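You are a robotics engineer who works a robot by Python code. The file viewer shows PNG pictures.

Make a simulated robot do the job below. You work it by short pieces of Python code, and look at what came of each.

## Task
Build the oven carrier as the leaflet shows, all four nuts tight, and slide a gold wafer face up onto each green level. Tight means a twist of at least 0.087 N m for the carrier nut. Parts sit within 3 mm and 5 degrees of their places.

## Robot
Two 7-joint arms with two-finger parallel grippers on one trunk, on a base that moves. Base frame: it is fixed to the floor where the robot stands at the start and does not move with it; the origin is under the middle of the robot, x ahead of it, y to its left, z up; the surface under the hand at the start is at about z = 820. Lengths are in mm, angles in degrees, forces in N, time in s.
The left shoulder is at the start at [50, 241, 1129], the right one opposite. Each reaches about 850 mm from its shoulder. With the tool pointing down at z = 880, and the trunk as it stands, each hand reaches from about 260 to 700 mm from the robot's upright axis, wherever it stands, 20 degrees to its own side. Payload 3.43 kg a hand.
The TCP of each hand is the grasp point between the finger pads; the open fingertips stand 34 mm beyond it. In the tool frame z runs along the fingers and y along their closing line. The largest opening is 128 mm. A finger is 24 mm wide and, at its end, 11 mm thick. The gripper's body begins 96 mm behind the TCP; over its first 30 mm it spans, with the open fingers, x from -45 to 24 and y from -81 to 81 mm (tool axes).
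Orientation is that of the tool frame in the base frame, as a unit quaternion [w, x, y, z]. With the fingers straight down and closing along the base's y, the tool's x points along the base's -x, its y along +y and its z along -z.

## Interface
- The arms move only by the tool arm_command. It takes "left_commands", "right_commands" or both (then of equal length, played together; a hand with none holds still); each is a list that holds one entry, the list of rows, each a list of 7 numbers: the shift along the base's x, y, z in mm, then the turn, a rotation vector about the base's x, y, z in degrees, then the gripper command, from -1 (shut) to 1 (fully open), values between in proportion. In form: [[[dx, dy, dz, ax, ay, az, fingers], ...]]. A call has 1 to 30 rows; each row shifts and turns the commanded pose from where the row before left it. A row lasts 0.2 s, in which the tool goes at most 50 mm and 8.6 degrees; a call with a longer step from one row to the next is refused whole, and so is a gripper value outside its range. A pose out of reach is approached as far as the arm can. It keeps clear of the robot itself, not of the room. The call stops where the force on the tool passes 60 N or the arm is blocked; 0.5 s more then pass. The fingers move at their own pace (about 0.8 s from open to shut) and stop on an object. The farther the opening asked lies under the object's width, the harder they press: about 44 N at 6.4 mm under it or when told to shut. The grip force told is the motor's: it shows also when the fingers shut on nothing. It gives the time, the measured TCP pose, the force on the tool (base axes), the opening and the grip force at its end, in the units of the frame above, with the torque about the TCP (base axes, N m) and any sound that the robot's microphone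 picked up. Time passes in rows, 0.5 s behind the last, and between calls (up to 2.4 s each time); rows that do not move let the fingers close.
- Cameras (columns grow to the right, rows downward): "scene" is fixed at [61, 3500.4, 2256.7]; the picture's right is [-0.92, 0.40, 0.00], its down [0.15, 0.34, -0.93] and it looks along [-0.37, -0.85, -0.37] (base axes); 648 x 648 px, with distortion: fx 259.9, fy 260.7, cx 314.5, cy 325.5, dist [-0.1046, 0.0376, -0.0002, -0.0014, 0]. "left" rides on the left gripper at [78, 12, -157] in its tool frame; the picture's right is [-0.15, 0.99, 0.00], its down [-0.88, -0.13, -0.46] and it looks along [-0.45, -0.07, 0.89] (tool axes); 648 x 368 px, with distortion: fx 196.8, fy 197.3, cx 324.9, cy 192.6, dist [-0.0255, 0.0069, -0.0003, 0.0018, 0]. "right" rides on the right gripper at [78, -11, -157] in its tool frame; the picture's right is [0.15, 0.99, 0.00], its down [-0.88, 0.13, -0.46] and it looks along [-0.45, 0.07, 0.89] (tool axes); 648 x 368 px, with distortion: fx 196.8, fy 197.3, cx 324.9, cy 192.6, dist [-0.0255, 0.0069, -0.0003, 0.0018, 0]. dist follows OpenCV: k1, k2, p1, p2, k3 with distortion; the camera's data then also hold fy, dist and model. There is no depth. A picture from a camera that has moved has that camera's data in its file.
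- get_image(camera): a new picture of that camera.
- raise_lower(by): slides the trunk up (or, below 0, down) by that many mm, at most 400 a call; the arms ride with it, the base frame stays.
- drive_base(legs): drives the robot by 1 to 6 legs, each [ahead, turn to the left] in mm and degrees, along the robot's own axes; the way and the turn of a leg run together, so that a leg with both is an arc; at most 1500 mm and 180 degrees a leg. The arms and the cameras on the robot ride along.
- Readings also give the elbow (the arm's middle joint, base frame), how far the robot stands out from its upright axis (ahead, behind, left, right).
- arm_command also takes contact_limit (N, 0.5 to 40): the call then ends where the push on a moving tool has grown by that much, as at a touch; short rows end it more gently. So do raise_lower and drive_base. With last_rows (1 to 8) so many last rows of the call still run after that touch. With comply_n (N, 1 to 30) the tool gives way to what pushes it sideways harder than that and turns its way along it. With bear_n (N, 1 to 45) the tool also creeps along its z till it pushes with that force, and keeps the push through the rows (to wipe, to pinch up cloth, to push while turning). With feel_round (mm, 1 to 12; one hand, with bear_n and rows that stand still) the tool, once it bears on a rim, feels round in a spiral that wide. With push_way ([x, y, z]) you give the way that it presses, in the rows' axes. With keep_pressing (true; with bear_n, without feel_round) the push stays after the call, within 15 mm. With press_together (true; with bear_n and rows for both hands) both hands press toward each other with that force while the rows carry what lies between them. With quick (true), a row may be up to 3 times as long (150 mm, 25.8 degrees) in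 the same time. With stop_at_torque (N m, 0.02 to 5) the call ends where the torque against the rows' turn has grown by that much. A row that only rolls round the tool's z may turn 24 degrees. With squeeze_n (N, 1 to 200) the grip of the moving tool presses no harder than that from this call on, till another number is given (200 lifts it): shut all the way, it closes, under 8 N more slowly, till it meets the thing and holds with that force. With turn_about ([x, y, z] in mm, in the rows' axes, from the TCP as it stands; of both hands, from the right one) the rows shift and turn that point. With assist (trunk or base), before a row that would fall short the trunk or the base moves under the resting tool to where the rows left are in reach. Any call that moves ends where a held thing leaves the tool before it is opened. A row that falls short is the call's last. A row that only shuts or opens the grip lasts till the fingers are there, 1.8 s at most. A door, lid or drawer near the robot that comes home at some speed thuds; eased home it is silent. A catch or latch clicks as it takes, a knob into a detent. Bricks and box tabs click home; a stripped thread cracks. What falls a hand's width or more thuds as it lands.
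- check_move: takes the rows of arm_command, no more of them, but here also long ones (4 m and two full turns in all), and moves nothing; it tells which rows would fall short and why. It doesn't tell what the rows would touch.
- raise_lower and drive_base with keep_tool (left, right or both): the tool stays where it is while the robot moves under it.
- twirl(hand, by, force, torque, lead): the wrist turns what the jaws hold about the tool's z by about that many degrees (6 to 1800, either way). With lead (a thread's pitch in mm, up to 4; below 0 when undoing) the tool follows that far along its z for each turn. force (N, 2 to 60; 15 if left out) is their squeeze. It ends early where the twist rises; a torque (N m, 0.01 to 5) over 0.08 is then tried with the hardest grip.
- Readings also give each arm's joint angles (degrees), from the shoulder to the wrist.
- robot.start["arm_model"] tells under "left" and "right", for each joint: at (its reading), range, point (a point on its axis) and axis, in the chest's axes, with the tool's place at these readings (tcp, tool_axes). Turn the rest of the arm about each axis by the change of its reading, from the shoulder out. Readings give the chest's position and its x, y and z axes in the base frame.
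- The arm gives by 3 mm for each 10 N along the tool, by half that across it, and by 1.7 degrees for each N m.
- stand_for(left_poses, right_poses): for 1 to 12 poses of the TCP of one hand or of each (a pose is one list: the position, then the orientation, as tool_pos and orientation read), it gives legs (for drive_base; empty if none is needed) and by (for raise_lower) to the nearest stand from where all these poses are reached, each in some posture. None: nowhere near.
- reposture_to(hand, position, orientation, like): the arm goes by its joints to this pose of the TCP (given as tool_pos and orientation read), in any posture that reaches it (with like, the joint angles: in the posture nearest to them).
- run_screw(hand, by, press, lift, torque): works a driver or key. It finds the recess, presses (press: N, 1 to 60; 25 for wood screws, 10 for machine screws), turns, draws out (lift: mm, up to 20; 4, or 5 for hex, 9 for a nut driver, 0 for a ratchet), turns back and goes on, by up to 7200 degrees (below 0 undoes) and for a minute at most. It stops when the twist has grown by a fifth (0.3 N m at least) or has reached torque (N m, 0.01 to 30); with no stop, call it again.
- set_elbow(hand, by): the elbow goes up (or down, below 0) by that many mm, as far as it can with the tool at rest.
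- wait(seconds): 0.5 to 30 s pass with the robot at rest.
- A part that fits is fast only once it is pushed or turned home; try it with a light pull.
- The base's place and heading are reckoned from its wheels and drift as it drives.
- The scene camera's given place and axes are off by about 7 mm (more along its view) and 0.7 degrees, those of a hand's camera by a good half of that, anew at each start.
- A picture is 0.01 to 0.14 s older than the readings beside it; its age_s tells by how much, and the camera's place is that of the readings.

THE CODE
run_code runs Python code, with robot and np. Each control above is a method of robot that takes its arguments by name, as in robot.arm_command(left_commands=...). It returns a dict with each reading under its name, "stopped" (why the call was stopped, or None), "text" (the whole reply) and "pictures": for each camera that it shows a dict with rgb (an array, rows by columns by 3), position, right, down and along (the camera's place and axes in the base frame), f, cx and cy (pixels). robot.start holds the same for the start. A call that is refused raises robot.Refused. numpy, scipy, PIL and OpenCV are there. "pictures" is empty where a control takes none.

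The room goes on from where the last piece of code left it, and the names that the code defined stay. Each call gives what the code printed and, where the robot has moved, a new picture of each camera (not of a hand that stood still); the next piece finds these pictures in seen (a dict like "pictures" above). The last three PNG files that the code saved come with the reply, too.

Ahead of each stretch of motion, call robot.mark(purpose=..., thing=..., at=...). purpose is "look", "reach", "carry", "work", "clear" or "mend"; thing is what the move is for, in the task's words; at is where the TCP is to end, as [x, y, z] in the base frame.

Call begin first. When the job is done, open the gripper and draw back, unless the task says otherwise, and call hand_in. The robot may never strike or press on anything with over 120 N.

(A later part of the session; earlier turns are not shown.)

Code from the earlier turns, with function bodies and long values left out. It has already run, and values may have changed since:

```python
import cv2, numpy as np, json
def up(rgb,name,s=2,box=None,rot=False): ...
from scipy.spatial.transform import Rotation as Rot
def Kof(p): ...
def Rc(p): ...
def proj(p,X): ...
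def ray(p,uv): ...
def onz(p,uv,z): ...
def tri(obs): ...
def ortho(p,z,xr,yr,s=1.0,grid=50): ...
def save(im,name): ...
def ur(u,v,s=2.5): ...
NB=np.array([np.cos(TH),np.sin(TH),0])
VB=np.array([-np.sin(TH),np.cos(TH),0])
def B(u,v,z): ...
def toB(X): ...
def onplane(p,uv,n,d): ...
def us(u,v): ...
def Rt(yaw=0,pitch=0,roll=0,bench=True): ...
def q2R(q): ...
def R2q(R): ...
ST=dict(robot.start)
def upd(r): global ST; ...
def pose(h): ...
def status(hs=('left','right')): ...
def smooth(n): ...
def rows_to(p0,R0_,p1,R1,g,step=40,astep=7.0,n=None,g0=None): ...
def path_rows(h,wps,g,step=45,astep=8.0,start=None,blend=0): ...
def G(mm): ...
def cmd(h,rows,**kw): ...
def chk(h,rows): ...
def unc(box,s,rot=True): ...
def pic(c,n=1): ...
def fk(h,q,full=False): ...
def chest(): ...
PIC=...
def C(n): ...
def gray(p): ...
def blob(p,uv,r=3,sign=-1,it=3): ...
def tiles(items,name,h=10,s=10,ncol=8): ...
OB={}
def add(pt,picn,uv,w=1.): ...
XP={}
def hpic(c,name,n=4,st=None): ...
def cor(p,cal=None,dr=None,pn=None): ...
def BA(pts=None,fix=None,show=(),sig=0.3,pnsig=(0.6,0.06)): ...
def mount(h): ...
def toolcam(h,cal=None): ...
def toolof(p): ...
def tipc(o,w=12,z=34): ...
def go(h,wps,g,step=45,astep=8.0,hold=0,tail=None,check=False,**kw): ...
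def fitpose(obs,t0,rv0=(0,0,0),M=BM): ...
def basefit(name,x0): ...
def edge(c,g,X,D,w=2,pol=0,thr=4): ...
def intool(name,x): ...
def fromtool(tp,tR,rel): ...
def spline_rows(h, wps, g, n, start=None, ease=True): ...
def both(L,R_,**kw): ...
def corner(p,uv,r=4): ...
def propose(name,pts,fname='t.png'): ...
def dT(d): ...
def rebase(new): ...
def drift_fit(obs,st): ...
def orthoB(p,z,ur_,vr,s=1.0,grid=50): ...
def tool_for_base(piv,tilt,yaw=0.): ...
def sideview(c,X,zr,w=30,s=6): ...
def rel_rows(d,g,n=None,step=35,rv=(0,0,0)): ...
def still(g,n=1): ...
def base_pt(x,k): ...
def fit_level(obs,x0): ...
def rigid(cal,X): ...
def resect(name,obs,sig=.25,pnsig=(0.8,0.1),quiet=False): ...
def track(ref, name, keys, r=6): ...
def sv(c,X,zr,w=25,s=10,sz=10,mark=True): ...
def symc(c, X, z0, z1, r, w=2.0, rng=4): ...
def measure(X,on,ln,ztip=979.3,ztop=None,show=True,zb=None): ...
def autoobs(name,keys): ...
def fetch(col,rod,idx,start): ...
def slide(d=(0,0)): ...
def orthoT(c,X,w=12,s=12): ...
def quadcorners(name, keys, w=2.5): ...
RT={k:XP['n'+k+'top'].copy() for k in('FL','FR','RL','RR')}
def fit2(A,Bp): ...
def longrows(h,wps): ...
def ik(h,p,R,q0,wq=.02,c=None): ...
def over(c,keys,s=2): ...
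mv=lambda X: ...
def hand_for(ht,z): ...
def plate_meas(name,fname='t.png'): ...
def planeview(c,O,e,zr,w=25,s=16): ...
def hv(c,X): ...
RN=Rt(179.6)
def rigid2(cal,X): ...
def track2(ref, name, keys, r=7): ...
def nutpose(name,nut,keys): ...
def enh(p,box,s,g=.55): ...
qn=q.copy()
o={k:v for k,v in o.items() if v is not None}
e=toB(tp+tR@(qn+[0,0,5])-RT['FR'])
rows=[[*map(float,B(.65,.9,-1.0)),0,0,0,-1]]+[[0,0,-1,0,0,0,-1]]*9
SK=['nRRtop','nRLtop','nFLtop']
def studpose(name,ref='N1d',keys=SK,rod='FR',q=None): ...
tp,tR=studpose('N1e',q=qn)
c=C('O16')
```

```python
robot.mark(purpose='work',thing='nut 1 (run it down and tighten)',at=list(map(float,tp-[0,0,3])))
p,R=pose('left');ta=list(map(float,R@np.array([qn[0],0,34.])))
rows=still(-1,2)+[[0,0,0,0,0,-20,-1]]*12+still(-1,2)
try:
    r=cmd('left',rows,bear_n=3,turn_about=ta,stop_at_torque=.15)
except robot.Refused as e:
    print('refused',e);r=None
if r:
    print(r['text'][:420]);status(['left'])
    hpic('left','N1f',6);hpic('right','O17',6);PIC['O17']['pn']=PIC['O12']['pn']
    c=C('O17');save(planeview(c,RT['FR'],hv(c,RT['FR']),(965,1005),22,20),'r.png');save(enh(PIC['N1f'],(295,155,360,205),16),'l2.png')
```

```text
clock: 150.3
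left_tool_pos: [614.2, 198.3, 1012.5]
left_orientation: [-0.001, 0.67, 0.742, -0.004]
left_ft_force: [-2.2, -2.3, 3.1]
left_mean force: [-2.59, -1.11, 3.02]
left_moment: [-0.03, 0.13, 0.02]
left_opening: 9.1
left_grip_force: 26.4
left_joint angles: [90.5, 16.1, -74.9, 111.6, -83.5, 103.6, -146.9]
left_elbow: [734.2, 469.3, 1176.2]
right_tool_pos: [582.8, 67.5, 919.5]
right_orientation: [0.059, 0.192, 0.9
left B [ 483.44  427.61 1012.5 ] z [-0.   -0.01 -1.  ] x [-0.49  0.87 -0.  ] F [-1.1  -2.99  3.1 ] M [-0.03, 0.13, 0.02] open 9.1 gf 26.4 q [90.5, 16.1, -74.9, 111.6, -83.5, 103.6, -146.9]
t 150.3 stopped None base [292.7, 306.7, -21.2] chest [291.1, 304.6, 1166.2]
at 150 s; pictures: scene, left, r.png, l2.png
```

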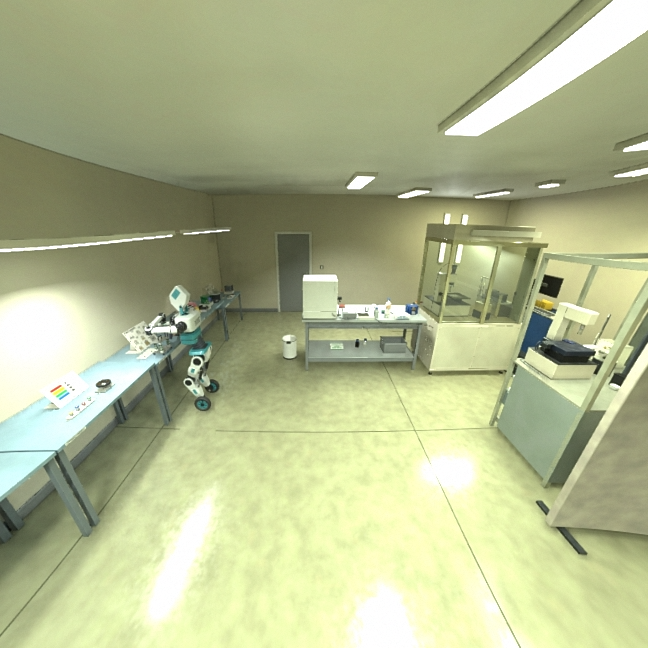

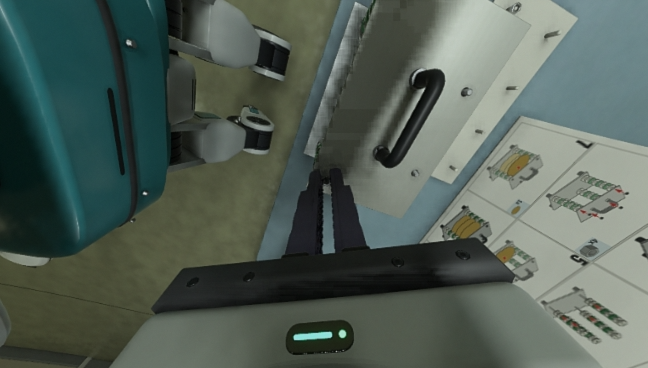

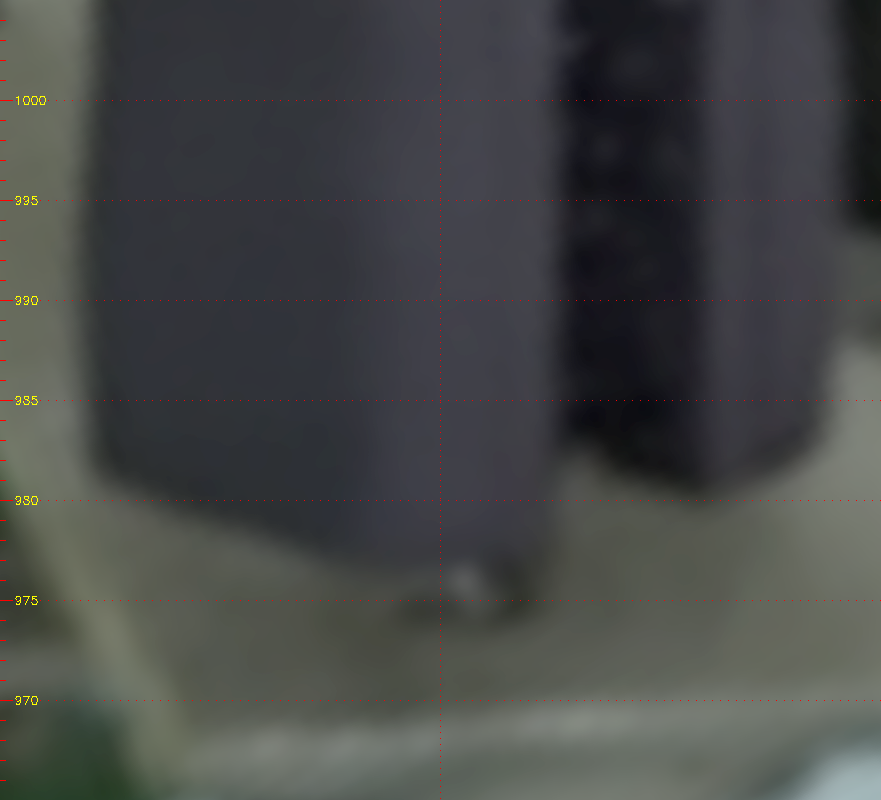

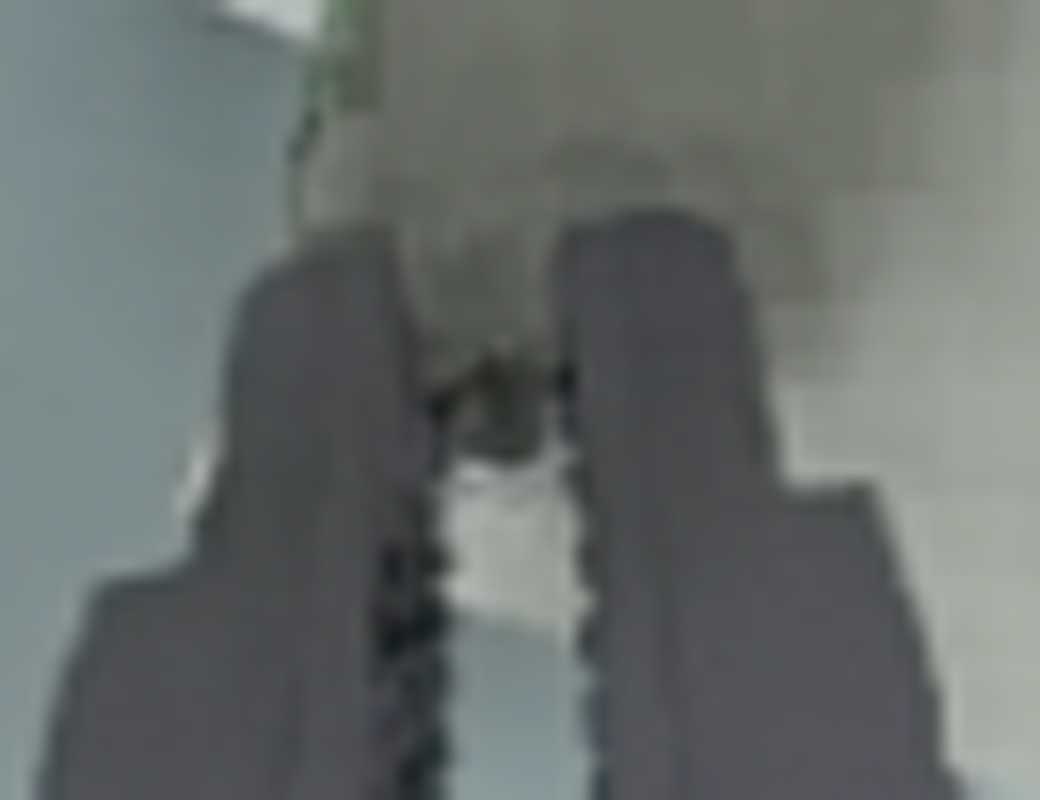

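```python
rows=still(G(19),2)+[[*map(float,B(.4,-1.5,.6)),0,0,0,G(19)]]+[[0,0,0,0,0,22.5,G(19)]]*8+still(G(19),2)
r=cmd('left',rows);status(['left'])
hpic('left','N1g',6);hpic('right','O18',8)
OB['nFRtop'].pop('O12',None)
h=unc((340,100,560,280),6)
for k,uv in {'ncFR':(1163,962),'ncFL':(699,924),'nRRtop':(673,253),'nRLtop':(512,344),'pin1':(1074,233),'pin2':(966,279)}.items(): add(k,'O15',h(*uv))
OK3=['ncFR','nRRtop','nRLtop','pin1','pin2']
resect('O15',{k:OB[k]['O15'][0] for k in OK3})
resect('O18',track('O15','O18',OK3))
c=C('O18');save(planeview(c,RT['FR'],hv(c,RT['FR']),(965,1005),25,20),'r.png');save(enh(PIC['N1g'],(295,155,360,205),16),'l2.png')
```

```text
left B [ 486.15  428.9  1010.7 ] z [ 0.  0. -1.] x [ 0.5  -0.87 -0.  ] F [-1.1   0.28 -0.8 ] M [0.01, 0.0, 0.01] open 19.4 gf 0.0 q [102.7, 17.5, -87.6, 111.5, -76.4, 91.6, 31.6]
t 153.7 stopped None base [292.7, 306.7, -21.2] chest [292.5, 304.7, 1169.1]
O15 pn [-0.81  0.46  0.89 -0.09 -0.05 -0.08] res 20.78
O18 pn [-2.02  0.85  0.37 -0.1  -0.   -0.08] res 20.87
at 154 s; pictures: scene, left, r.png, l2.png
```

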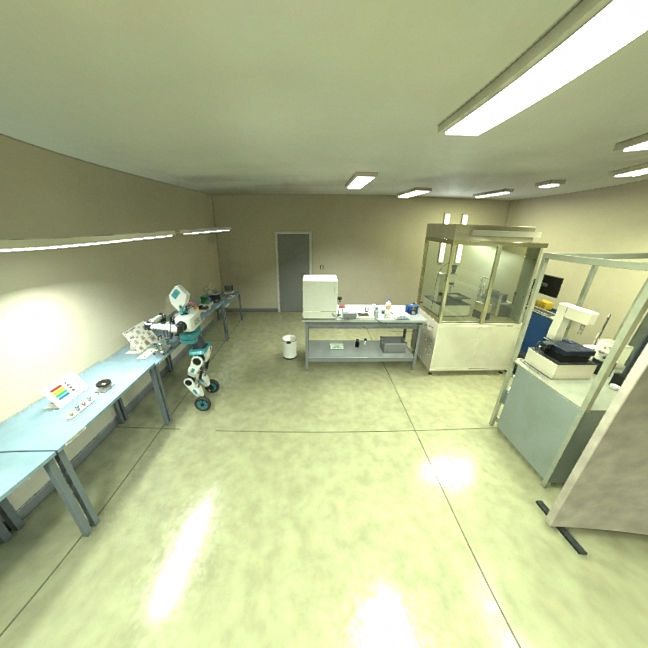

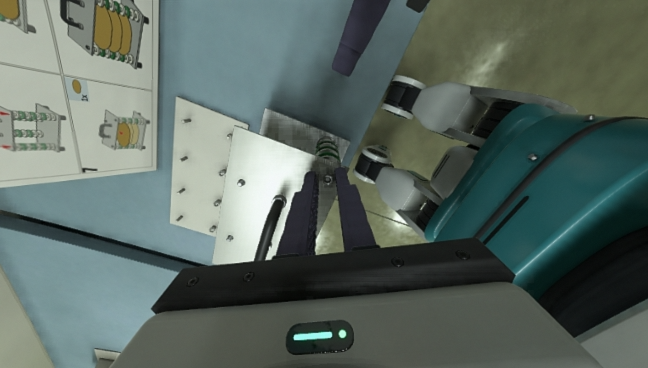

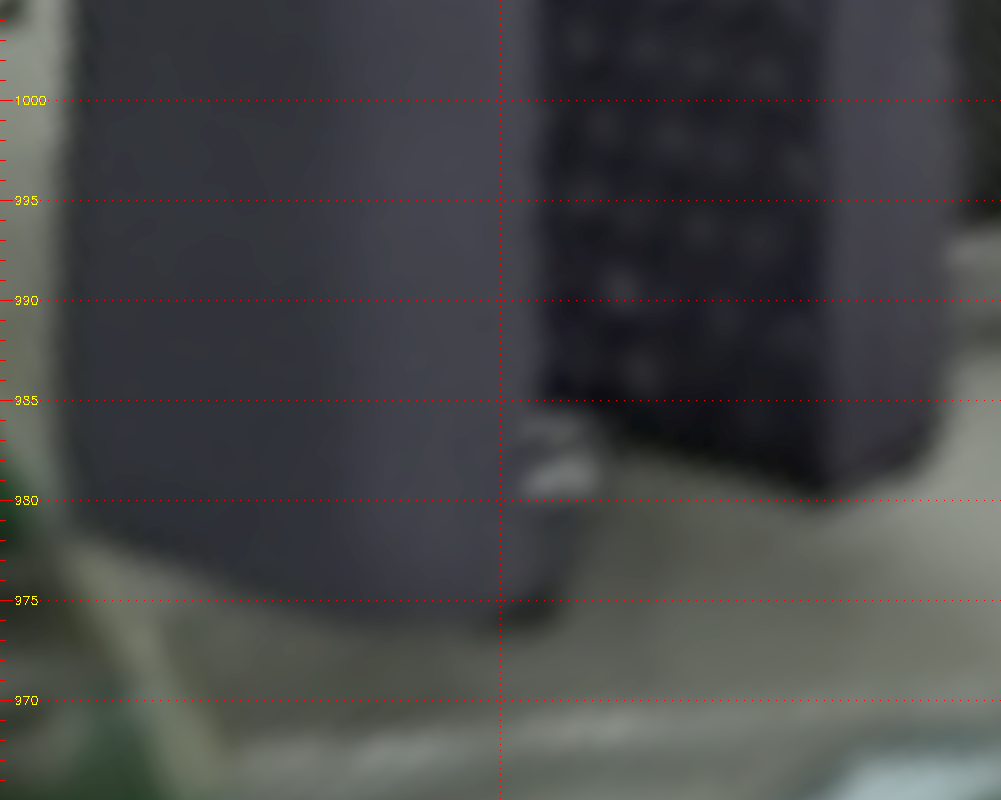

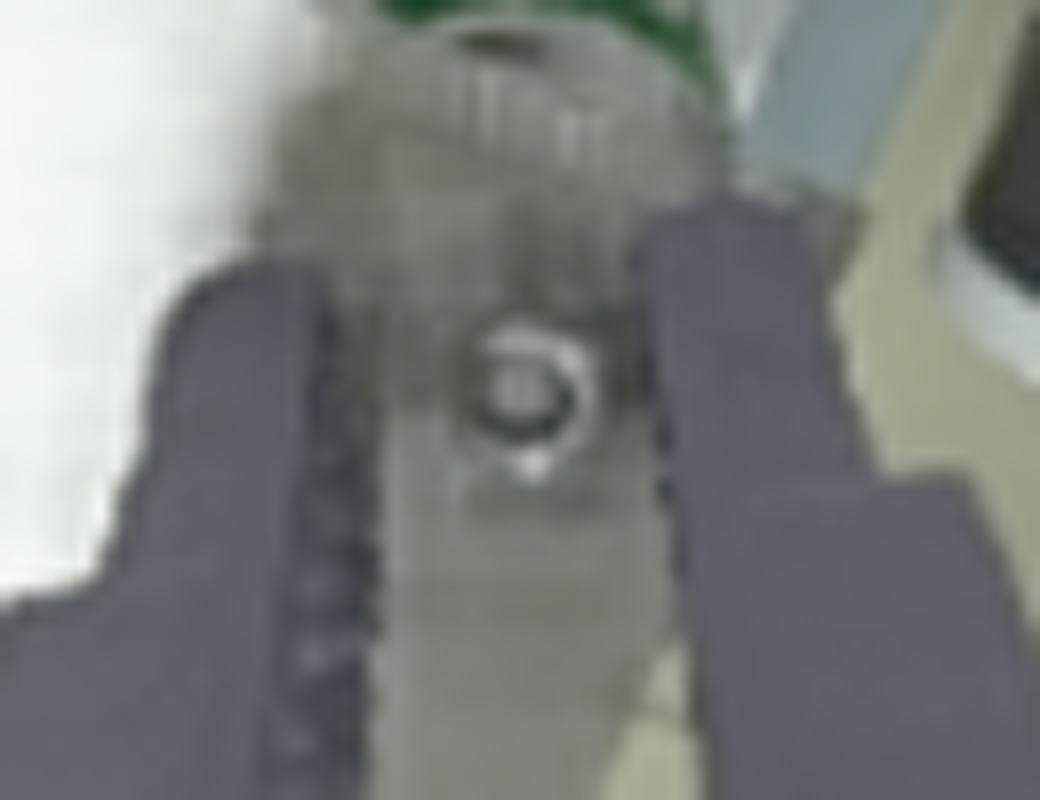

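```python
OB['pin3']['O15']=OB['pin2'].pop('O15');OB['pin2']['O15']=OB['pin1'].pop('O15')
OK3=['ncFR','nRRtop','nRLtop','pin2','pin3']
resect('O15',{k:OB[k]['O15'][0] for k in OK3})
def nut_in_tool(name,uv,z=31.5): return onz(toolcam('left'),uv,z)
print(nut_in_tool('N1g',(295+522/16-.5,155+396/16-.5)),nut_in_tool('N1c',(295+503/16-.5,155+422/16-.5)))
r=cmd('left',[[*map(float,B(-.8,-.5,0)),0,0,0,G(19)]])
r=upd(robot.twirl(hand='left',by=720,force=20,torque=.14,lead=1.0));print(r['text'][:260]);print(r['text'].split('chest axes')[-1]);status(['left'])
def look_nut(tag,rod):
    hpic('left','N'+tag,6);hpic('right','O'+tag,8);resect('O'+tag,track('O15','O'+tag,[k for k in OK3 if k!='n'+rod+'top']))
    c=C('O'+tag);save(np.hstack([planeview(c,RT[rod],hv(c,RT[rod]),(965,1005),25,16),cv2.resize(enh(PIC['N'+tag],(300,155,352,207),16),(640,640))]),'r.png')
look_nut('1h','FR')
```

```text
O15 pn [-0.29  0.64 -0.05  0.02 -0.22  0.12] res 0.72
[ 0.38  1.7  31.5 ] [-1.3   0.19 31.5 ]
clock: 191.2
left_tool_pos: [615.3, 196.8, 1009.4]
left_orientation: [0.001, 0.673, 0.74, -0.001]
left_ft_force: [0.2, -0.6, 0.5]
left_mean force: [-0.04, -0.12, 0.21]
left_moment: [0.01, 0.01, 0.02]
left_opening: 16.4
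left_grip_force: 0.3
left_joint angles: [
: [[0.934, -0.3572, 0.0], [0.3572, 0.934, 0.0], [0.0, 0.0, 1.0]]
fingers rolled: 720.0
strokes: 5
left B [ 485.05  426.67 1009.4 ] z [ 0. -0. -1.] x [-0.49  0.87 -0.  ] F [ 0.42 -0.47  0.5 ] M [0.01, 0.01, 0.02] open 16.4 gf 0.3 q [88.5, 15.5, -74.1, 111.8, -85.5, 104.7, -146.8]
t 191.2 stopped None base [292.7, 306.7, -21.2] chest [292.5, 304.8, 1169.1]
O1h pn [-1.19  0.61 -0.26 -0.   -0.1   0.16] res 0.71
at 191 s; pictures: scene, left, r.png
```

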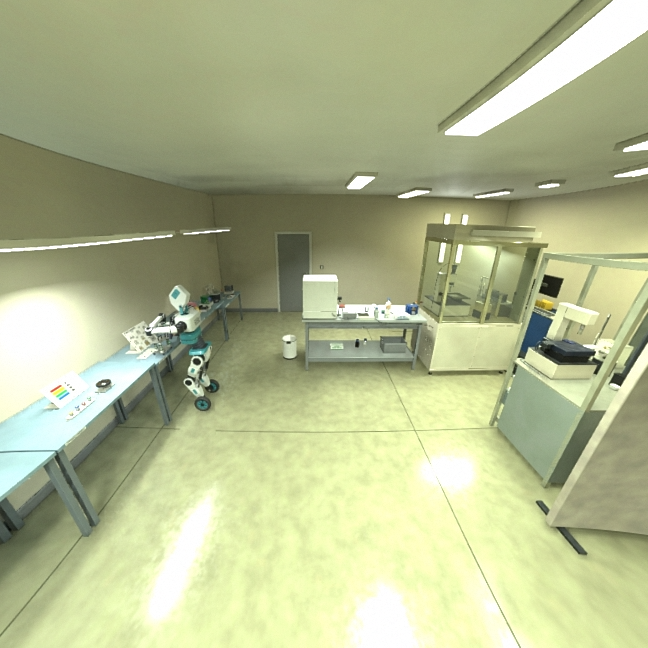

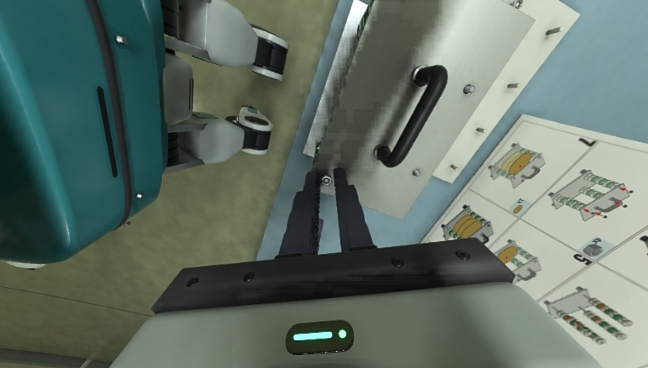

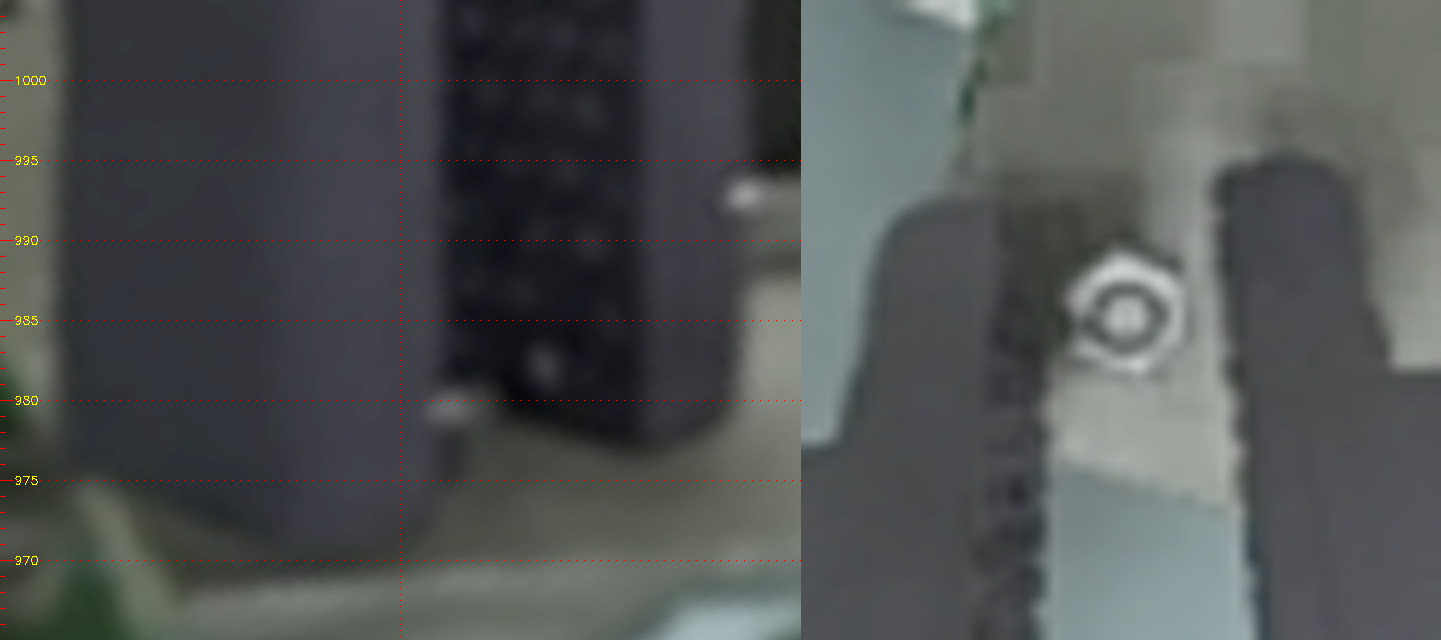

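```python
def twirl(by,lead=.8,torque=.14,force=20):
    r=upd(robot.twirl(hand='left',by=by,force=force,torque=torque,lead=lead))
    L=r['text'].split('\n');print([l for l in L if not l.startswith(('left_','right_','trunk','robot x','stands','chest'))]);status(['left']);return r
r=twirl(720);look_nut('1i','FR')
```

```text
['clock: 242.4', 'fingers rolled: 488.0', 'strokes: 7', 'stopped: the twist at the wrist rose to the torque asked for']
left B [ 484.16  425.96 1006.1 ] z [-0.  0. -1.] x [-0.77 -0.64 -0.  ] F [-0.27  0.86 -0.1 ] M [-0.01, -0.01, 0.01] open 16.6 gf 0.1 q [89.6, 15.5, -75.5, 111.7, -85.0, 103.7, -46.4]
t 242.4 stopped the twist at the wrist rose to the torque asked for base [292.7, 306.7, -21.2] chest [292.5, 304.8, 1169.1]
O1i pn [-1.34  0.56 -0.16  0.02 -0.1   0.12] res 0.95
at 242 s; pictures: scene, left, r.png
```

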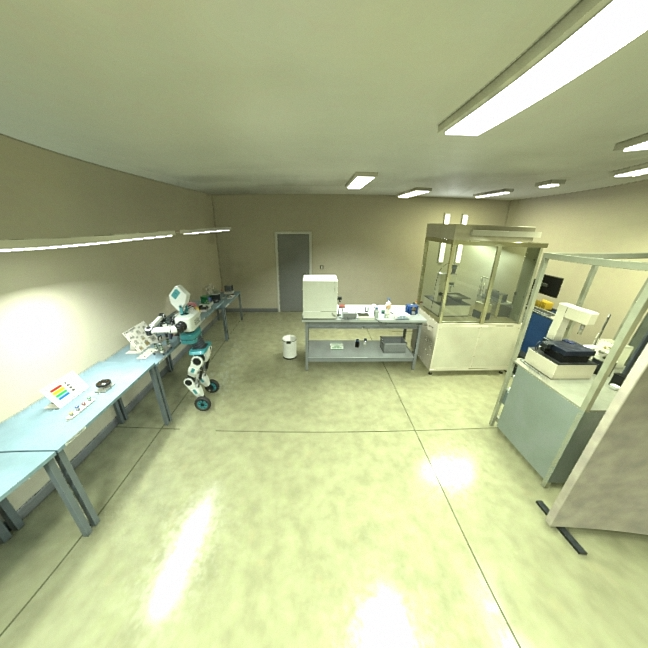

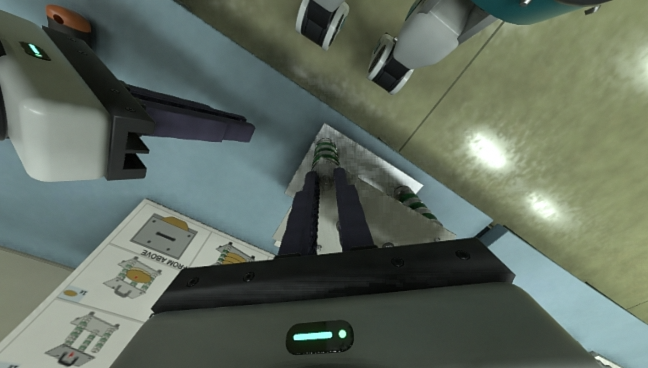

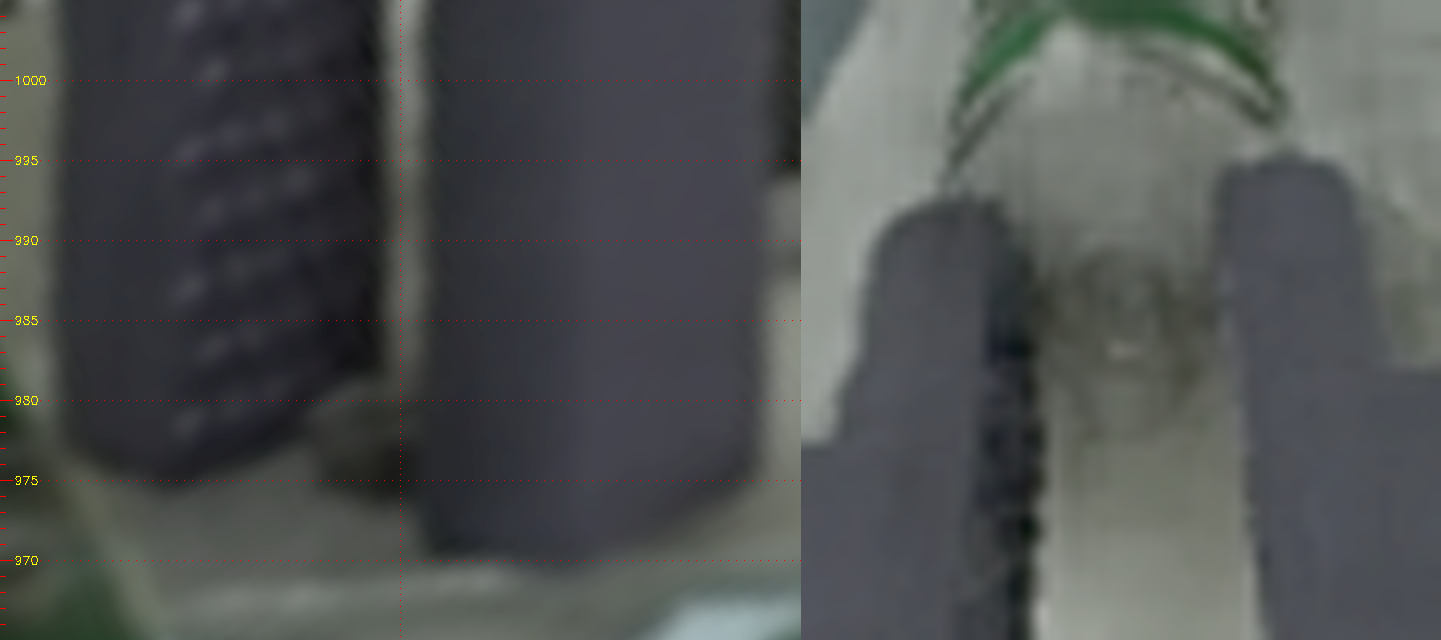

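```python
hpic('left','N1j',24)
def stretch(im):
    a,b=np.percentile(im,[1,99]);return np.clip((im-a)/(b-a)*255,0,255).astype(np.uint8)
def tool_ortho(name,z=31.5,w=9,s=36):
    tc=dict(toolcam('left'));X,Y=np.meshgrid(np.arange(w,-w,-1/s),np.arange(-w,w,1/s),indexing='ij')
    uv=proj(tc,np.stack([X,Y,np.full_like(X,z)],-1)).astype(np.float32)
    im=stretch(cv2.remap(PIC[name]['rgb'].astype(np.float32),uv[...,0],uv[...,1],cv2.INTER_CUBIC));im[int(w*s),::6]=(255,0,0);im[::6,int(w*s)]=(255,0,0);return im
save(np.hstack([tool_ortho('N1h',30.5),tool_ortho('N1j',30.5)]),'l.png')
print(r['text'])
```

```text
clock: 242.4
left_tool_pos: [614.2, 196.5, 1006.1]
left_orientation: [0.0, -0.139, 0.99, 0.001]
left_ft_force: [0.1, 0.9, -0.1]
left_mean force: [-0.3, -0.06, -0.18]
left_moment: [-0.01, -0.01, 0.01]
left_opening: 16.6
left_grip_force: 0.1
left_joint angles: [89.6, 15.5, -75.5, 111.7, -85.0, 103.7, -46.4]
left_elbow: [733.0, 464.8, 1172.7]
right_tool_pos: [583.1, 67.6, 919.4]
right_orientation: [0.059, 0.192, 0.94, 0.277]
right_ft_force: [0.3, -0.7, 0.4]
right_mean force: [0.09, 0.1, 0.06]
right_moment: [-0.02, 0.01, -0.01]
right_opening: 8.0
right_grip_force: 0.0
right_joint angles: [87.9, 62.7, -98.6, 127.6, -82.5, 52.3, -118.1]
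right_elbow: [304.4, -246.0, 1163.3]
trunk travel left (down, up): [-340.0, 61.0]
robot x, y, heading: [292.7, 306.7, -21.2]
stands out: [405.0, 280.0, 362.0, 569.0]
chest position: [292.5, 304.8, 1169.1]
chest axes: [[0.934, -0.3572, 0.0], [0.3572, 0.934, 0.0], [0.0, 0.0, 1.0]]
fingers rolled: 488.0
strokes: 7
stopped: the twist at the wrist rose to the torque asked for
at 242 s; pictures: l.png
```

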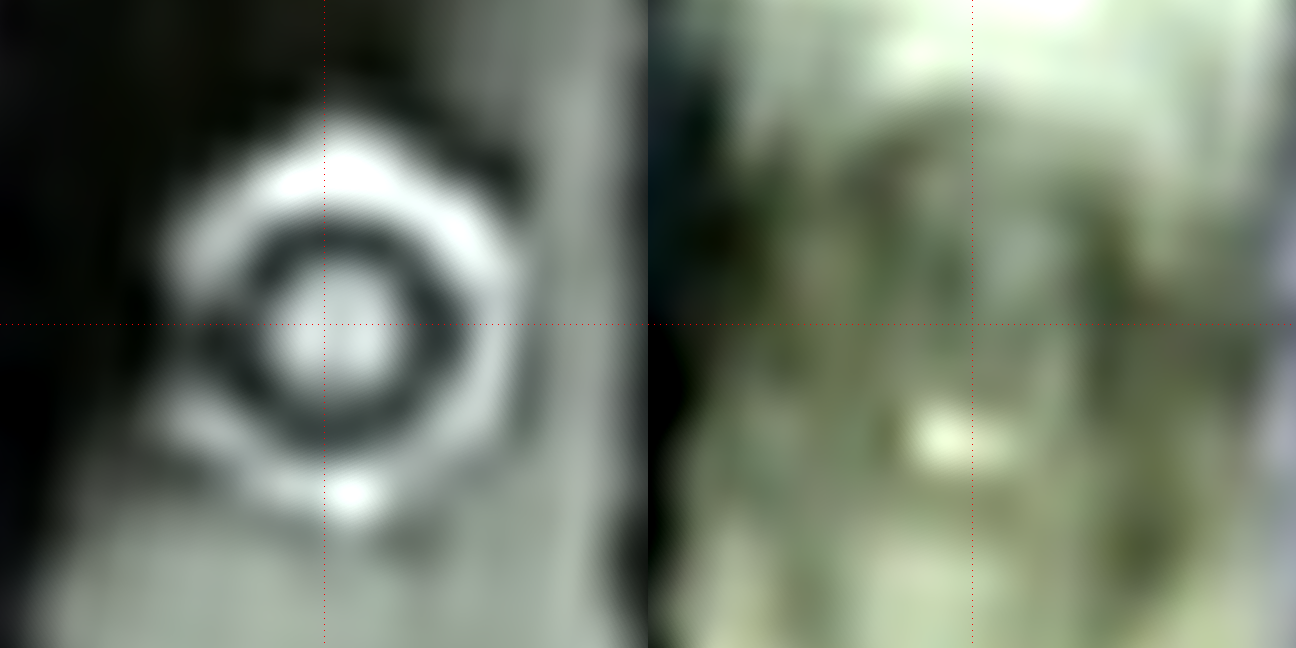

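```python
def mz(n=3):
    v=[ST['left_moment'][2]]
    for _ in range(n-1): upd(robot.wait(seconds=.5));v.append(ST['left_moment'][2])
    return v
r=cmd('left',still(-1),squeeze_n=200);print(ST['left_opening'],ST['left_moment'],ST['left_ft_force'])
for i in range(4):
    r=cmd('left',[[0,0,0,0,0,-1.5,-1]]*2+still(-1,2));print(i,ST['left_joint angles'][6],ST['left_opening'],ST['left_moment'],ST['left_mean force'])
    if ST['left_moment'][2]>=.13: break
print(mz(3))
```

```text
10.4 [-0.12, 0.01, 0.04] [0.3, -0.6, -0.4]
0 -49.5 10.4 [-0.07, 0.06, 0.11] [-1.32, -2.13, 1.65]
1 -52.9 10.4 [-0.06, 0.08, 0.15] [-1.07, -1.82, 2.39]
[0.15, 0.09, 0.06]
at 246 s; pictures: scene, left
```

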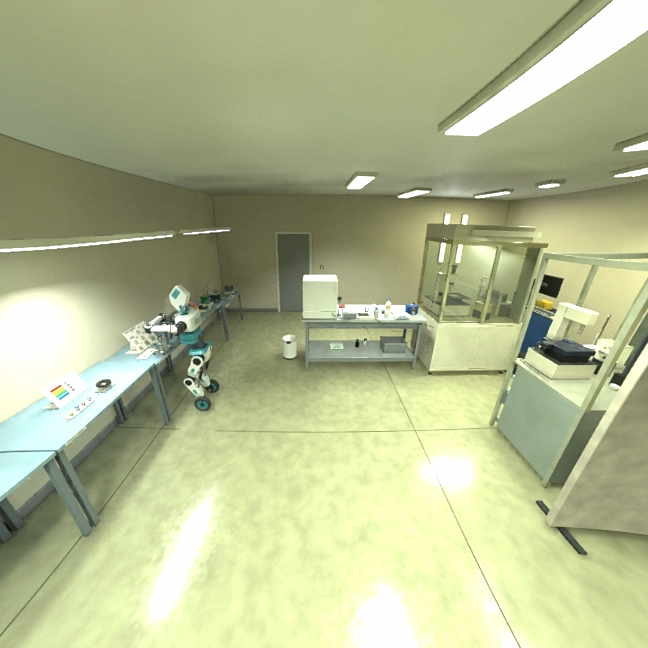

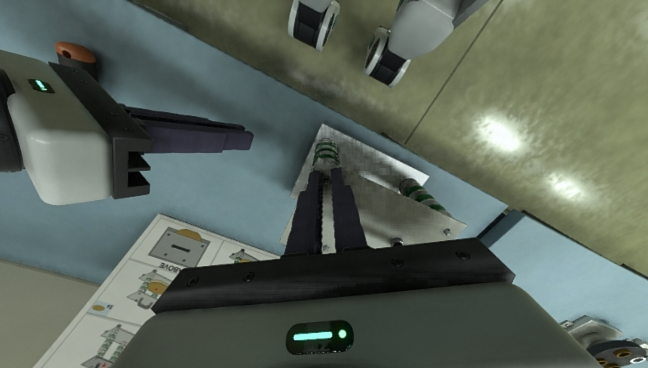

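```python
j0=ST['left_joint angles'][6]
r=cmd('left',[[0,0,0,0,0,-2,-1]]*8,stop_at_torque=.09);print(r['stopped'],ST['left_joint angles'][6]-j0,ST['left_opening'],ST['left_moment'],ST['left_ft_force'])
```

```text
STOPPED stopped in row 2 (left hand): the torque grew by the amount asked; the commanded pose is now the measured one
stopped in row 2 (left hand): the torque grew by the amount asked; the commanded pose is now the measured one -0.29999999999999716 10.4 [-0.03, 0.01, 0.0] [-0.3, -0.6, -0.2]
at 247 s; pictures: scene
```

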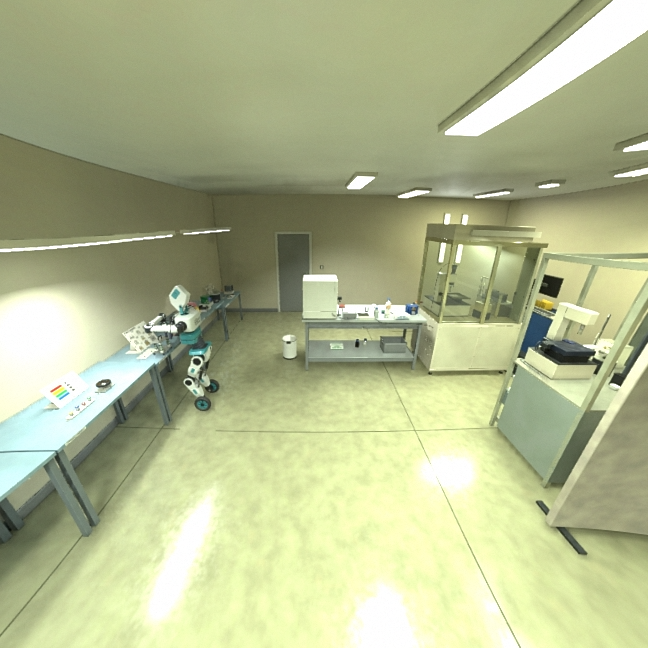

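```python
def yaw_now():
    x=toB(pose('left')[1][:,0]);y=np.degrees(np.arctan2(-x[1],-x[0]));return y+360 if y<-120 else y
def to_nut(i,prev):
    p,R=pose('left');pb=toB(p);nb=toB(XP[f'nut{i}']);y=yaw_now();f=lambda s:Rt(y+(179.6-y)*s)
    robot.mark(purpose='clear',thing=f'nut {prev}',at=list(map(float,p+[0,0,55])))
    if ST['left_opening']<14: cmd('left',still(G(20),2))
    mid=pb*.45+nb*.55
    wps=[(p+[0,0,18],f(0)),(p+[0,0,56],f(.2)),(B(mid[0],mid[1],1068),f(.55)),(B(nb[0]-2,nb[1],1020),f(.85)),(B(nb[0],nb[1],950),RN),(B(nb[0],nb[1],892),RN)]
    rows=spline_rows('left',wps,G(20),None)+still(G(20),1)
    t=chk('left',rows)
    if 'every row' not in t: print(t);return False
    robot.mark(purpose='reach',thing=f'nut {i} of 4',at=list(map(float,B(nb[0],nb[1],871.5))))
    r=cmd('left',rows)
    if r['stopped']: return False
    p,R=pose('left');r=cmd('left',spline_rows('left',[(B(nb[0],nb[1],883),RN)],G(20),3)+still(G(20),2));status(['left']);return not r['stopped']
TK=['nut2','nut3','nut4','pin1','pin2','pin3','pin4','trayBR','trayBL','trayFL']
if to_nut(2,1):
    hpic('left','N2a',6);q,tp,tR=nutpose('N2a','nut2',TK[1:]);c=C('N2a')
    save(np.hstack([orthoT(c,XP[k],10,18) for k in('nut2','nut3','nut4','pin1')]),'t.png')
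```

```text
left B [646.91 544.75 882.6 ] z [-0. -0. -1.] x [ 1.   -0.01 -0.  ] F [-0.28 -1.1  -0.3 ] M [0.03, 0.0, 0.02] open 20.1 gf 0.1 q [91.8, 27.2, -101.6, 86.0, -87.7, 79.4, 55.4]
t 254.7 stopped None base [292.7, 306.7, -21.2] chest [292.1, 304.0, 1168.8]
N2a 7 pn [ 0.    0.58 -0.69  0.06 -0.04  0.03] nut in tool [-1.43  0.07 42.05] tilt [ 0.09  0.16 -0.09]
at 255 s; pictures: scene, left, t.png
```

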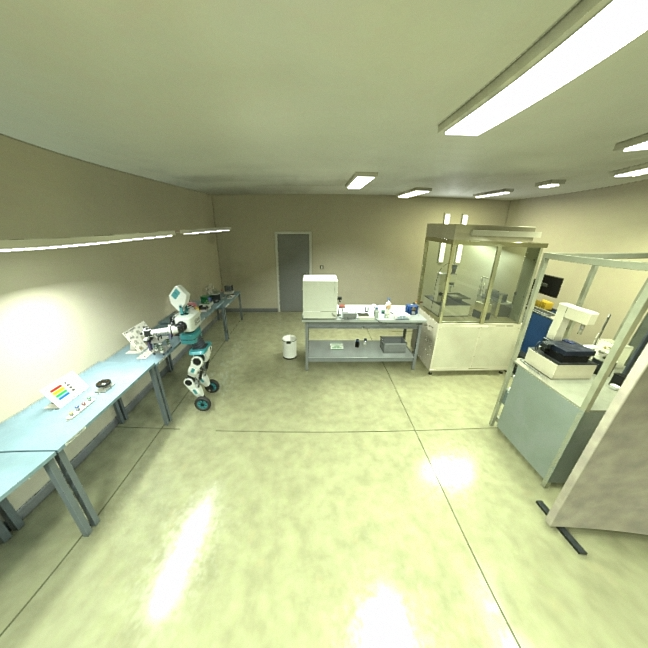

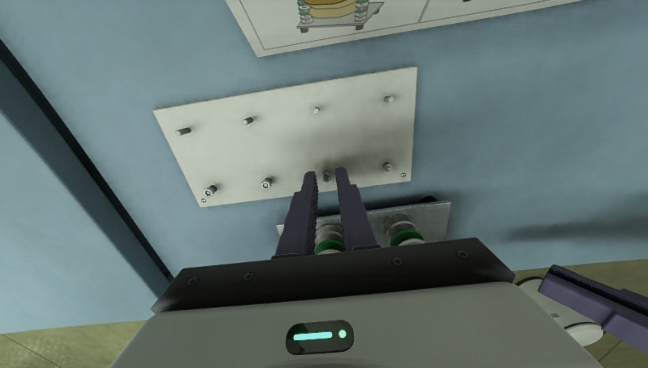

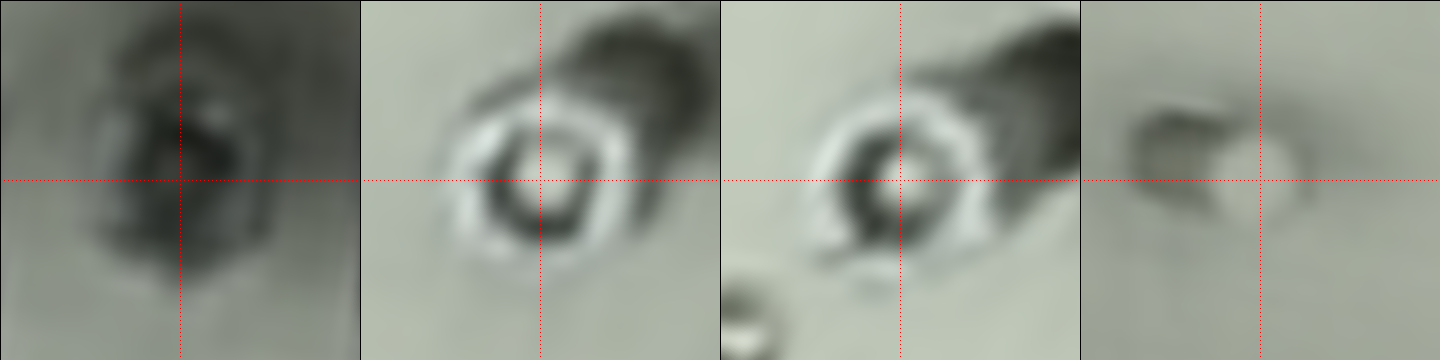

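```python
NQ=np.array([0,.3,31.2])
def grab(i,q,tR,keys):
    r=cmd('left',rel_rows(tR@(q-NQ),G(18),4)+still(G(18),2))
    hpic('left',f'N{i}b',4);q,tp,tR=nutpose(f'N{i}b',f'nut{i}',keys)
    if abs(q[0]-NQ[0])<1.25 and abs(q[1]-NQ[1])<1.4 and abs(q[2]-NQ[2])<.9:
        r=cmd('left',still(-1),squeeze_n=25);status(['left']);hpic('left',f'N{i}c',6);return nutpose(f'N{i}c',f'nut{i}',keys)
    return None
def carry_nut(i,rod,qn,tp,tR,via):
    over_=RT[rod]+[0,0,10]-RN@(qn+[0,0,5])
    rows=spline_rows('left',[(tp+[0,0,25],tR),(tp+[0,0,125],RN)]+[(v,RN) for v in via]+[(over_+[0,0,10],RN),(over_,RN)],-1,None,start=(tp,tR))+still(-1,1)
    t=chk('left',rows)
    if 'every row' not in t: print(t);return False
    robot.mark(purpose='carry',thing=f'nut {i} onto its rod',at=list(map(float,over_-[0,0,12])))
    r=cmd('left',rows)
    if r['stopped']: return False
    p,R=pose('left');r=cmd('left',rel_rows([0,0,-3.5],-1,2)+still(-1,2));status(['left'])
    hpic('left',f'N{i}d',8);hpic('right',f'O{i}d',8);return True
g=grab(2,q,tR,TK[1:])
if g and 8.5<ST['left_opening']<10:
    qn,tp,tR=g
    if carry_nut(2,'RR',qn,tp,tR,[B(622,520,1038)]):
        resect('O2d',track('O15','O2d',['ncFR','nRLtop','pin2','pin3']))
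        c=C('N2d');save(np.vstack([np.hstack([orthoT(c,RT[k],8,24) for k in('RR','RL','FL','FR')])]),'t.png')
        c=C('O2d');save(np.hstack([planeview(c,RT['RR'],hv(c,RT['RR']),(965,1005),25,16),tool_ortho('N2d',31.2,12.0,26.67)[:640]]),'r.png');print(toB(hv(c,RT['RR'])))
```

```text
N2b 8 pn [-0.9  -0.06 -0.2   0.03 -0.02  0.1 ] nut in tool [ 0.19  0.48 30.53] tilt [-0.08  0.12  0.01]
left B [645.56 544.6  871.8 ] z [-0.  0. -1.] x [ 1.   -0.01 -0.  ] F [-1.48  0.88  0.4 ] M [0.03, -0.02, 0.0] open 9.3 gf 26.4 q [90.7, 27.1, -102.1, 86.0, -88.5, 78.4, 55.5]
t 257.1 stopped None base [292.7, 306.7, -21.2] chest [292.1, 304.0, 1168.8]
N2c 8 pn [-0.91 -0.01 -0.22  0.02 -0.03  0.08] nut in tool [ 0.22  0.51 30.5 ] tilt [-0.07  0.11  0.03]
left B [ 571.2   468.02 1022.8 ] z [-0.  0. -1.] x [ 1.   -0.01 -0.  ] F [ 0.53 -0.21  0.4 ] M [0.01, 0.02, -0.02] open 9.3 gf 27.0 q [105.7, 21.7, -93.0, 97.6, -75.2, 90.9, 72.5]
t 260.3 stopped None base [292.7, 306.7, -21.2] chest [293.0, 304.3, 1169.3]
O2d pn [-0.26  1.    0.27  0.08 -0.02  0.13] res 0.31
[ 0.88 -0.47  0.  ]
at 260 s; pictures: scene, left, t.png, r.png
```

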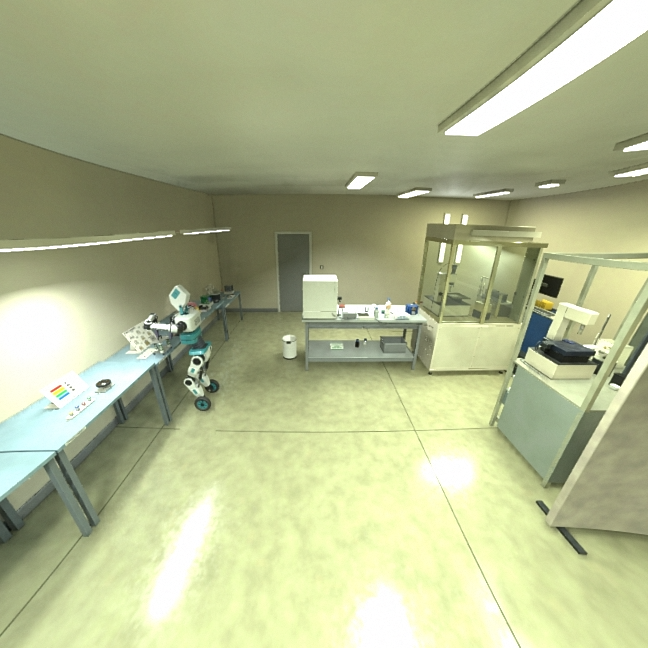

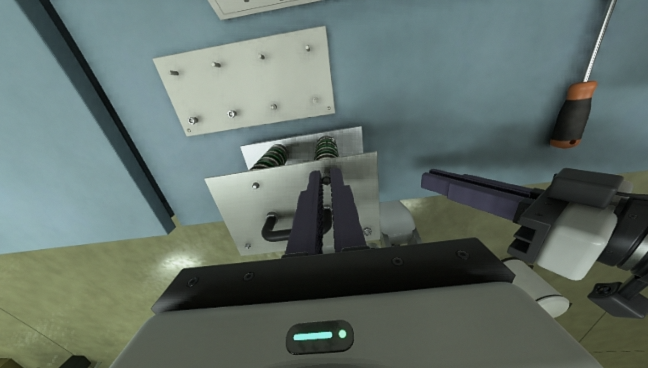

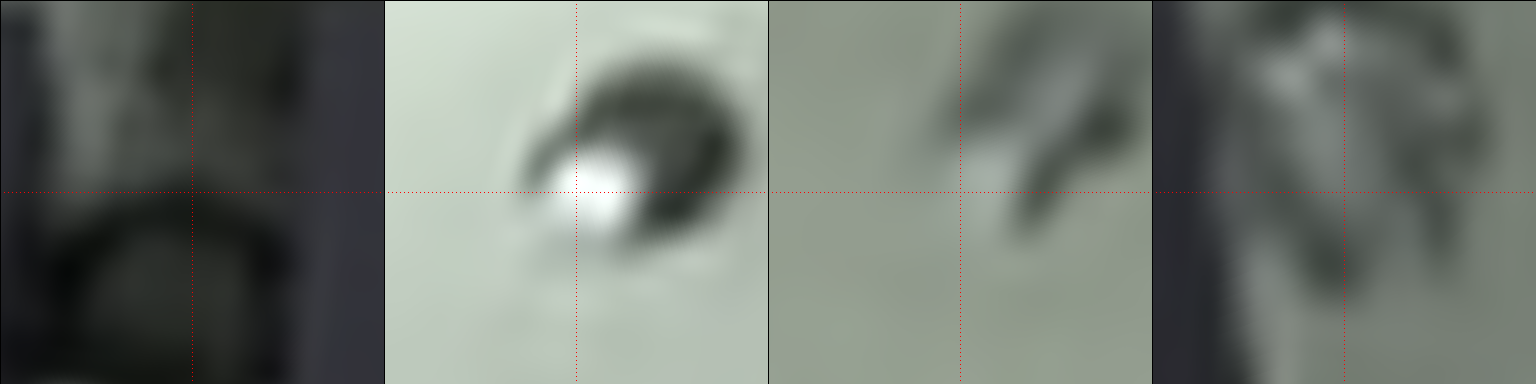

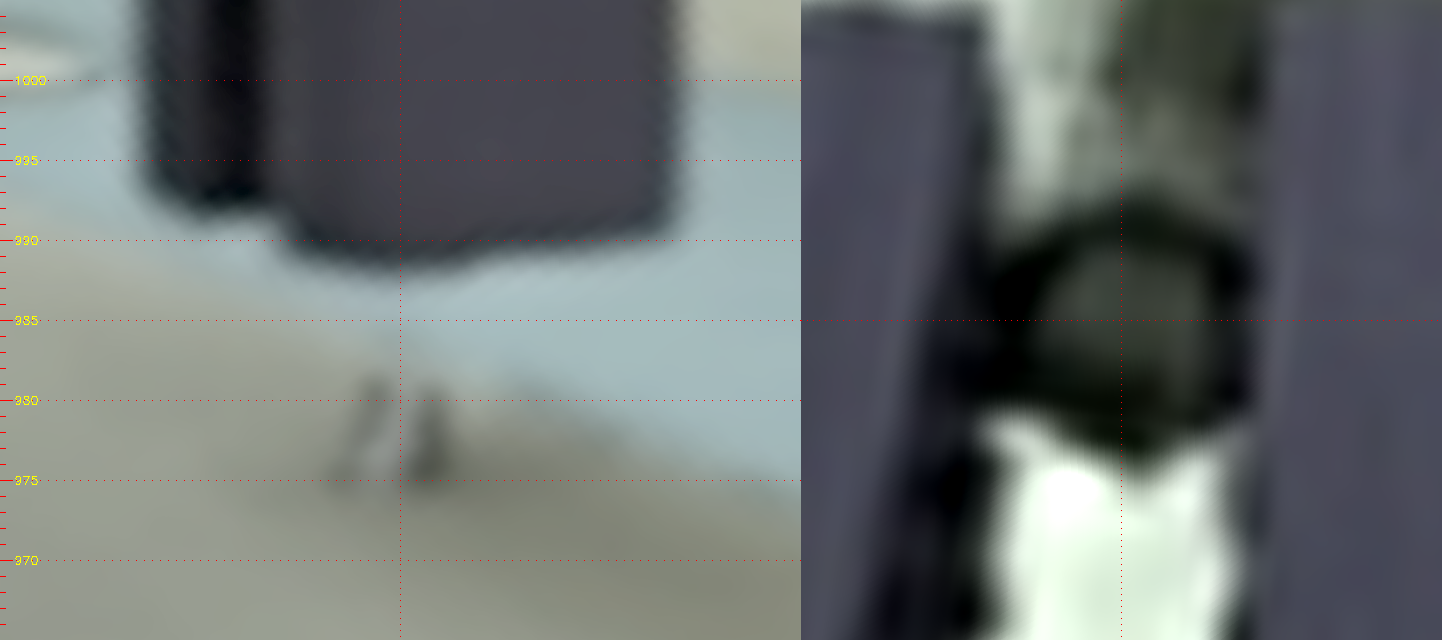

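```python
def stud_resect(name,marks,rod,qn):
    c=C(name);o={}
    for k,(a,b) in marks.items(): o['n'+k+'top']=proj(c,RT[k]-(a-192)/24*VB-(b-192)/24*NB);add('n'+k+'top',name,o['n'+k+'top'],1)
    t=track2('L20',name,['trayFL','trayFR','trayBR','trayBL','pin1','pin2','pin3','pin4']);resect(name,t,sig=.25);tp,tR=toolof(PIC[name]);print(list(t),'tray only',toB(tp+tR@(qn+[0,0,5])-RT[rod]))
    resect(name,o,sig=.15);tp,tR=toolof(PIC[name]);print('studs only',toB(tp+tR@(qn+[0,0,5])-RT[rod]))
    o.update(t);resect(name,o,sig=.2);tp,tR=toolof(PIC[name]);e=toB(tp+tR@(qn+[0,0,5])-RT[rod]);print('both',e,'tilt',Rot.from_matrix(RN@tR.T).as_rotvec(degrees=True));return e,tp,tR
e,tp,tR=stud_resect('N2d',{'RL':(210,191),'FL':(217,182)},'RR',qn)
```

```text
N2d pn [-0.41 -0.16  1.58  0.04 -0.03 -0.01] res 6.6
['trayFL', 'trayFR', 'trayBR', 'trayBL', 'pin1', 'pin2', 'pin3', 'pin4'] tray only [-0.31 -0.11  7.15]
N2d pn [ 0.3   0.23  0.46  0.05  0.   -0.03] res 0.04
studs only [0.07 0.51 6.07]
N2d pn [ 0.15 -0.05  0.75  0.07  0.01 -0.04] res 6.86
both [-0.02  0.27  6.39] tilt [-0.04  0.09  0.08]
at 260 s; pictures: none, as the robot has not moved
```

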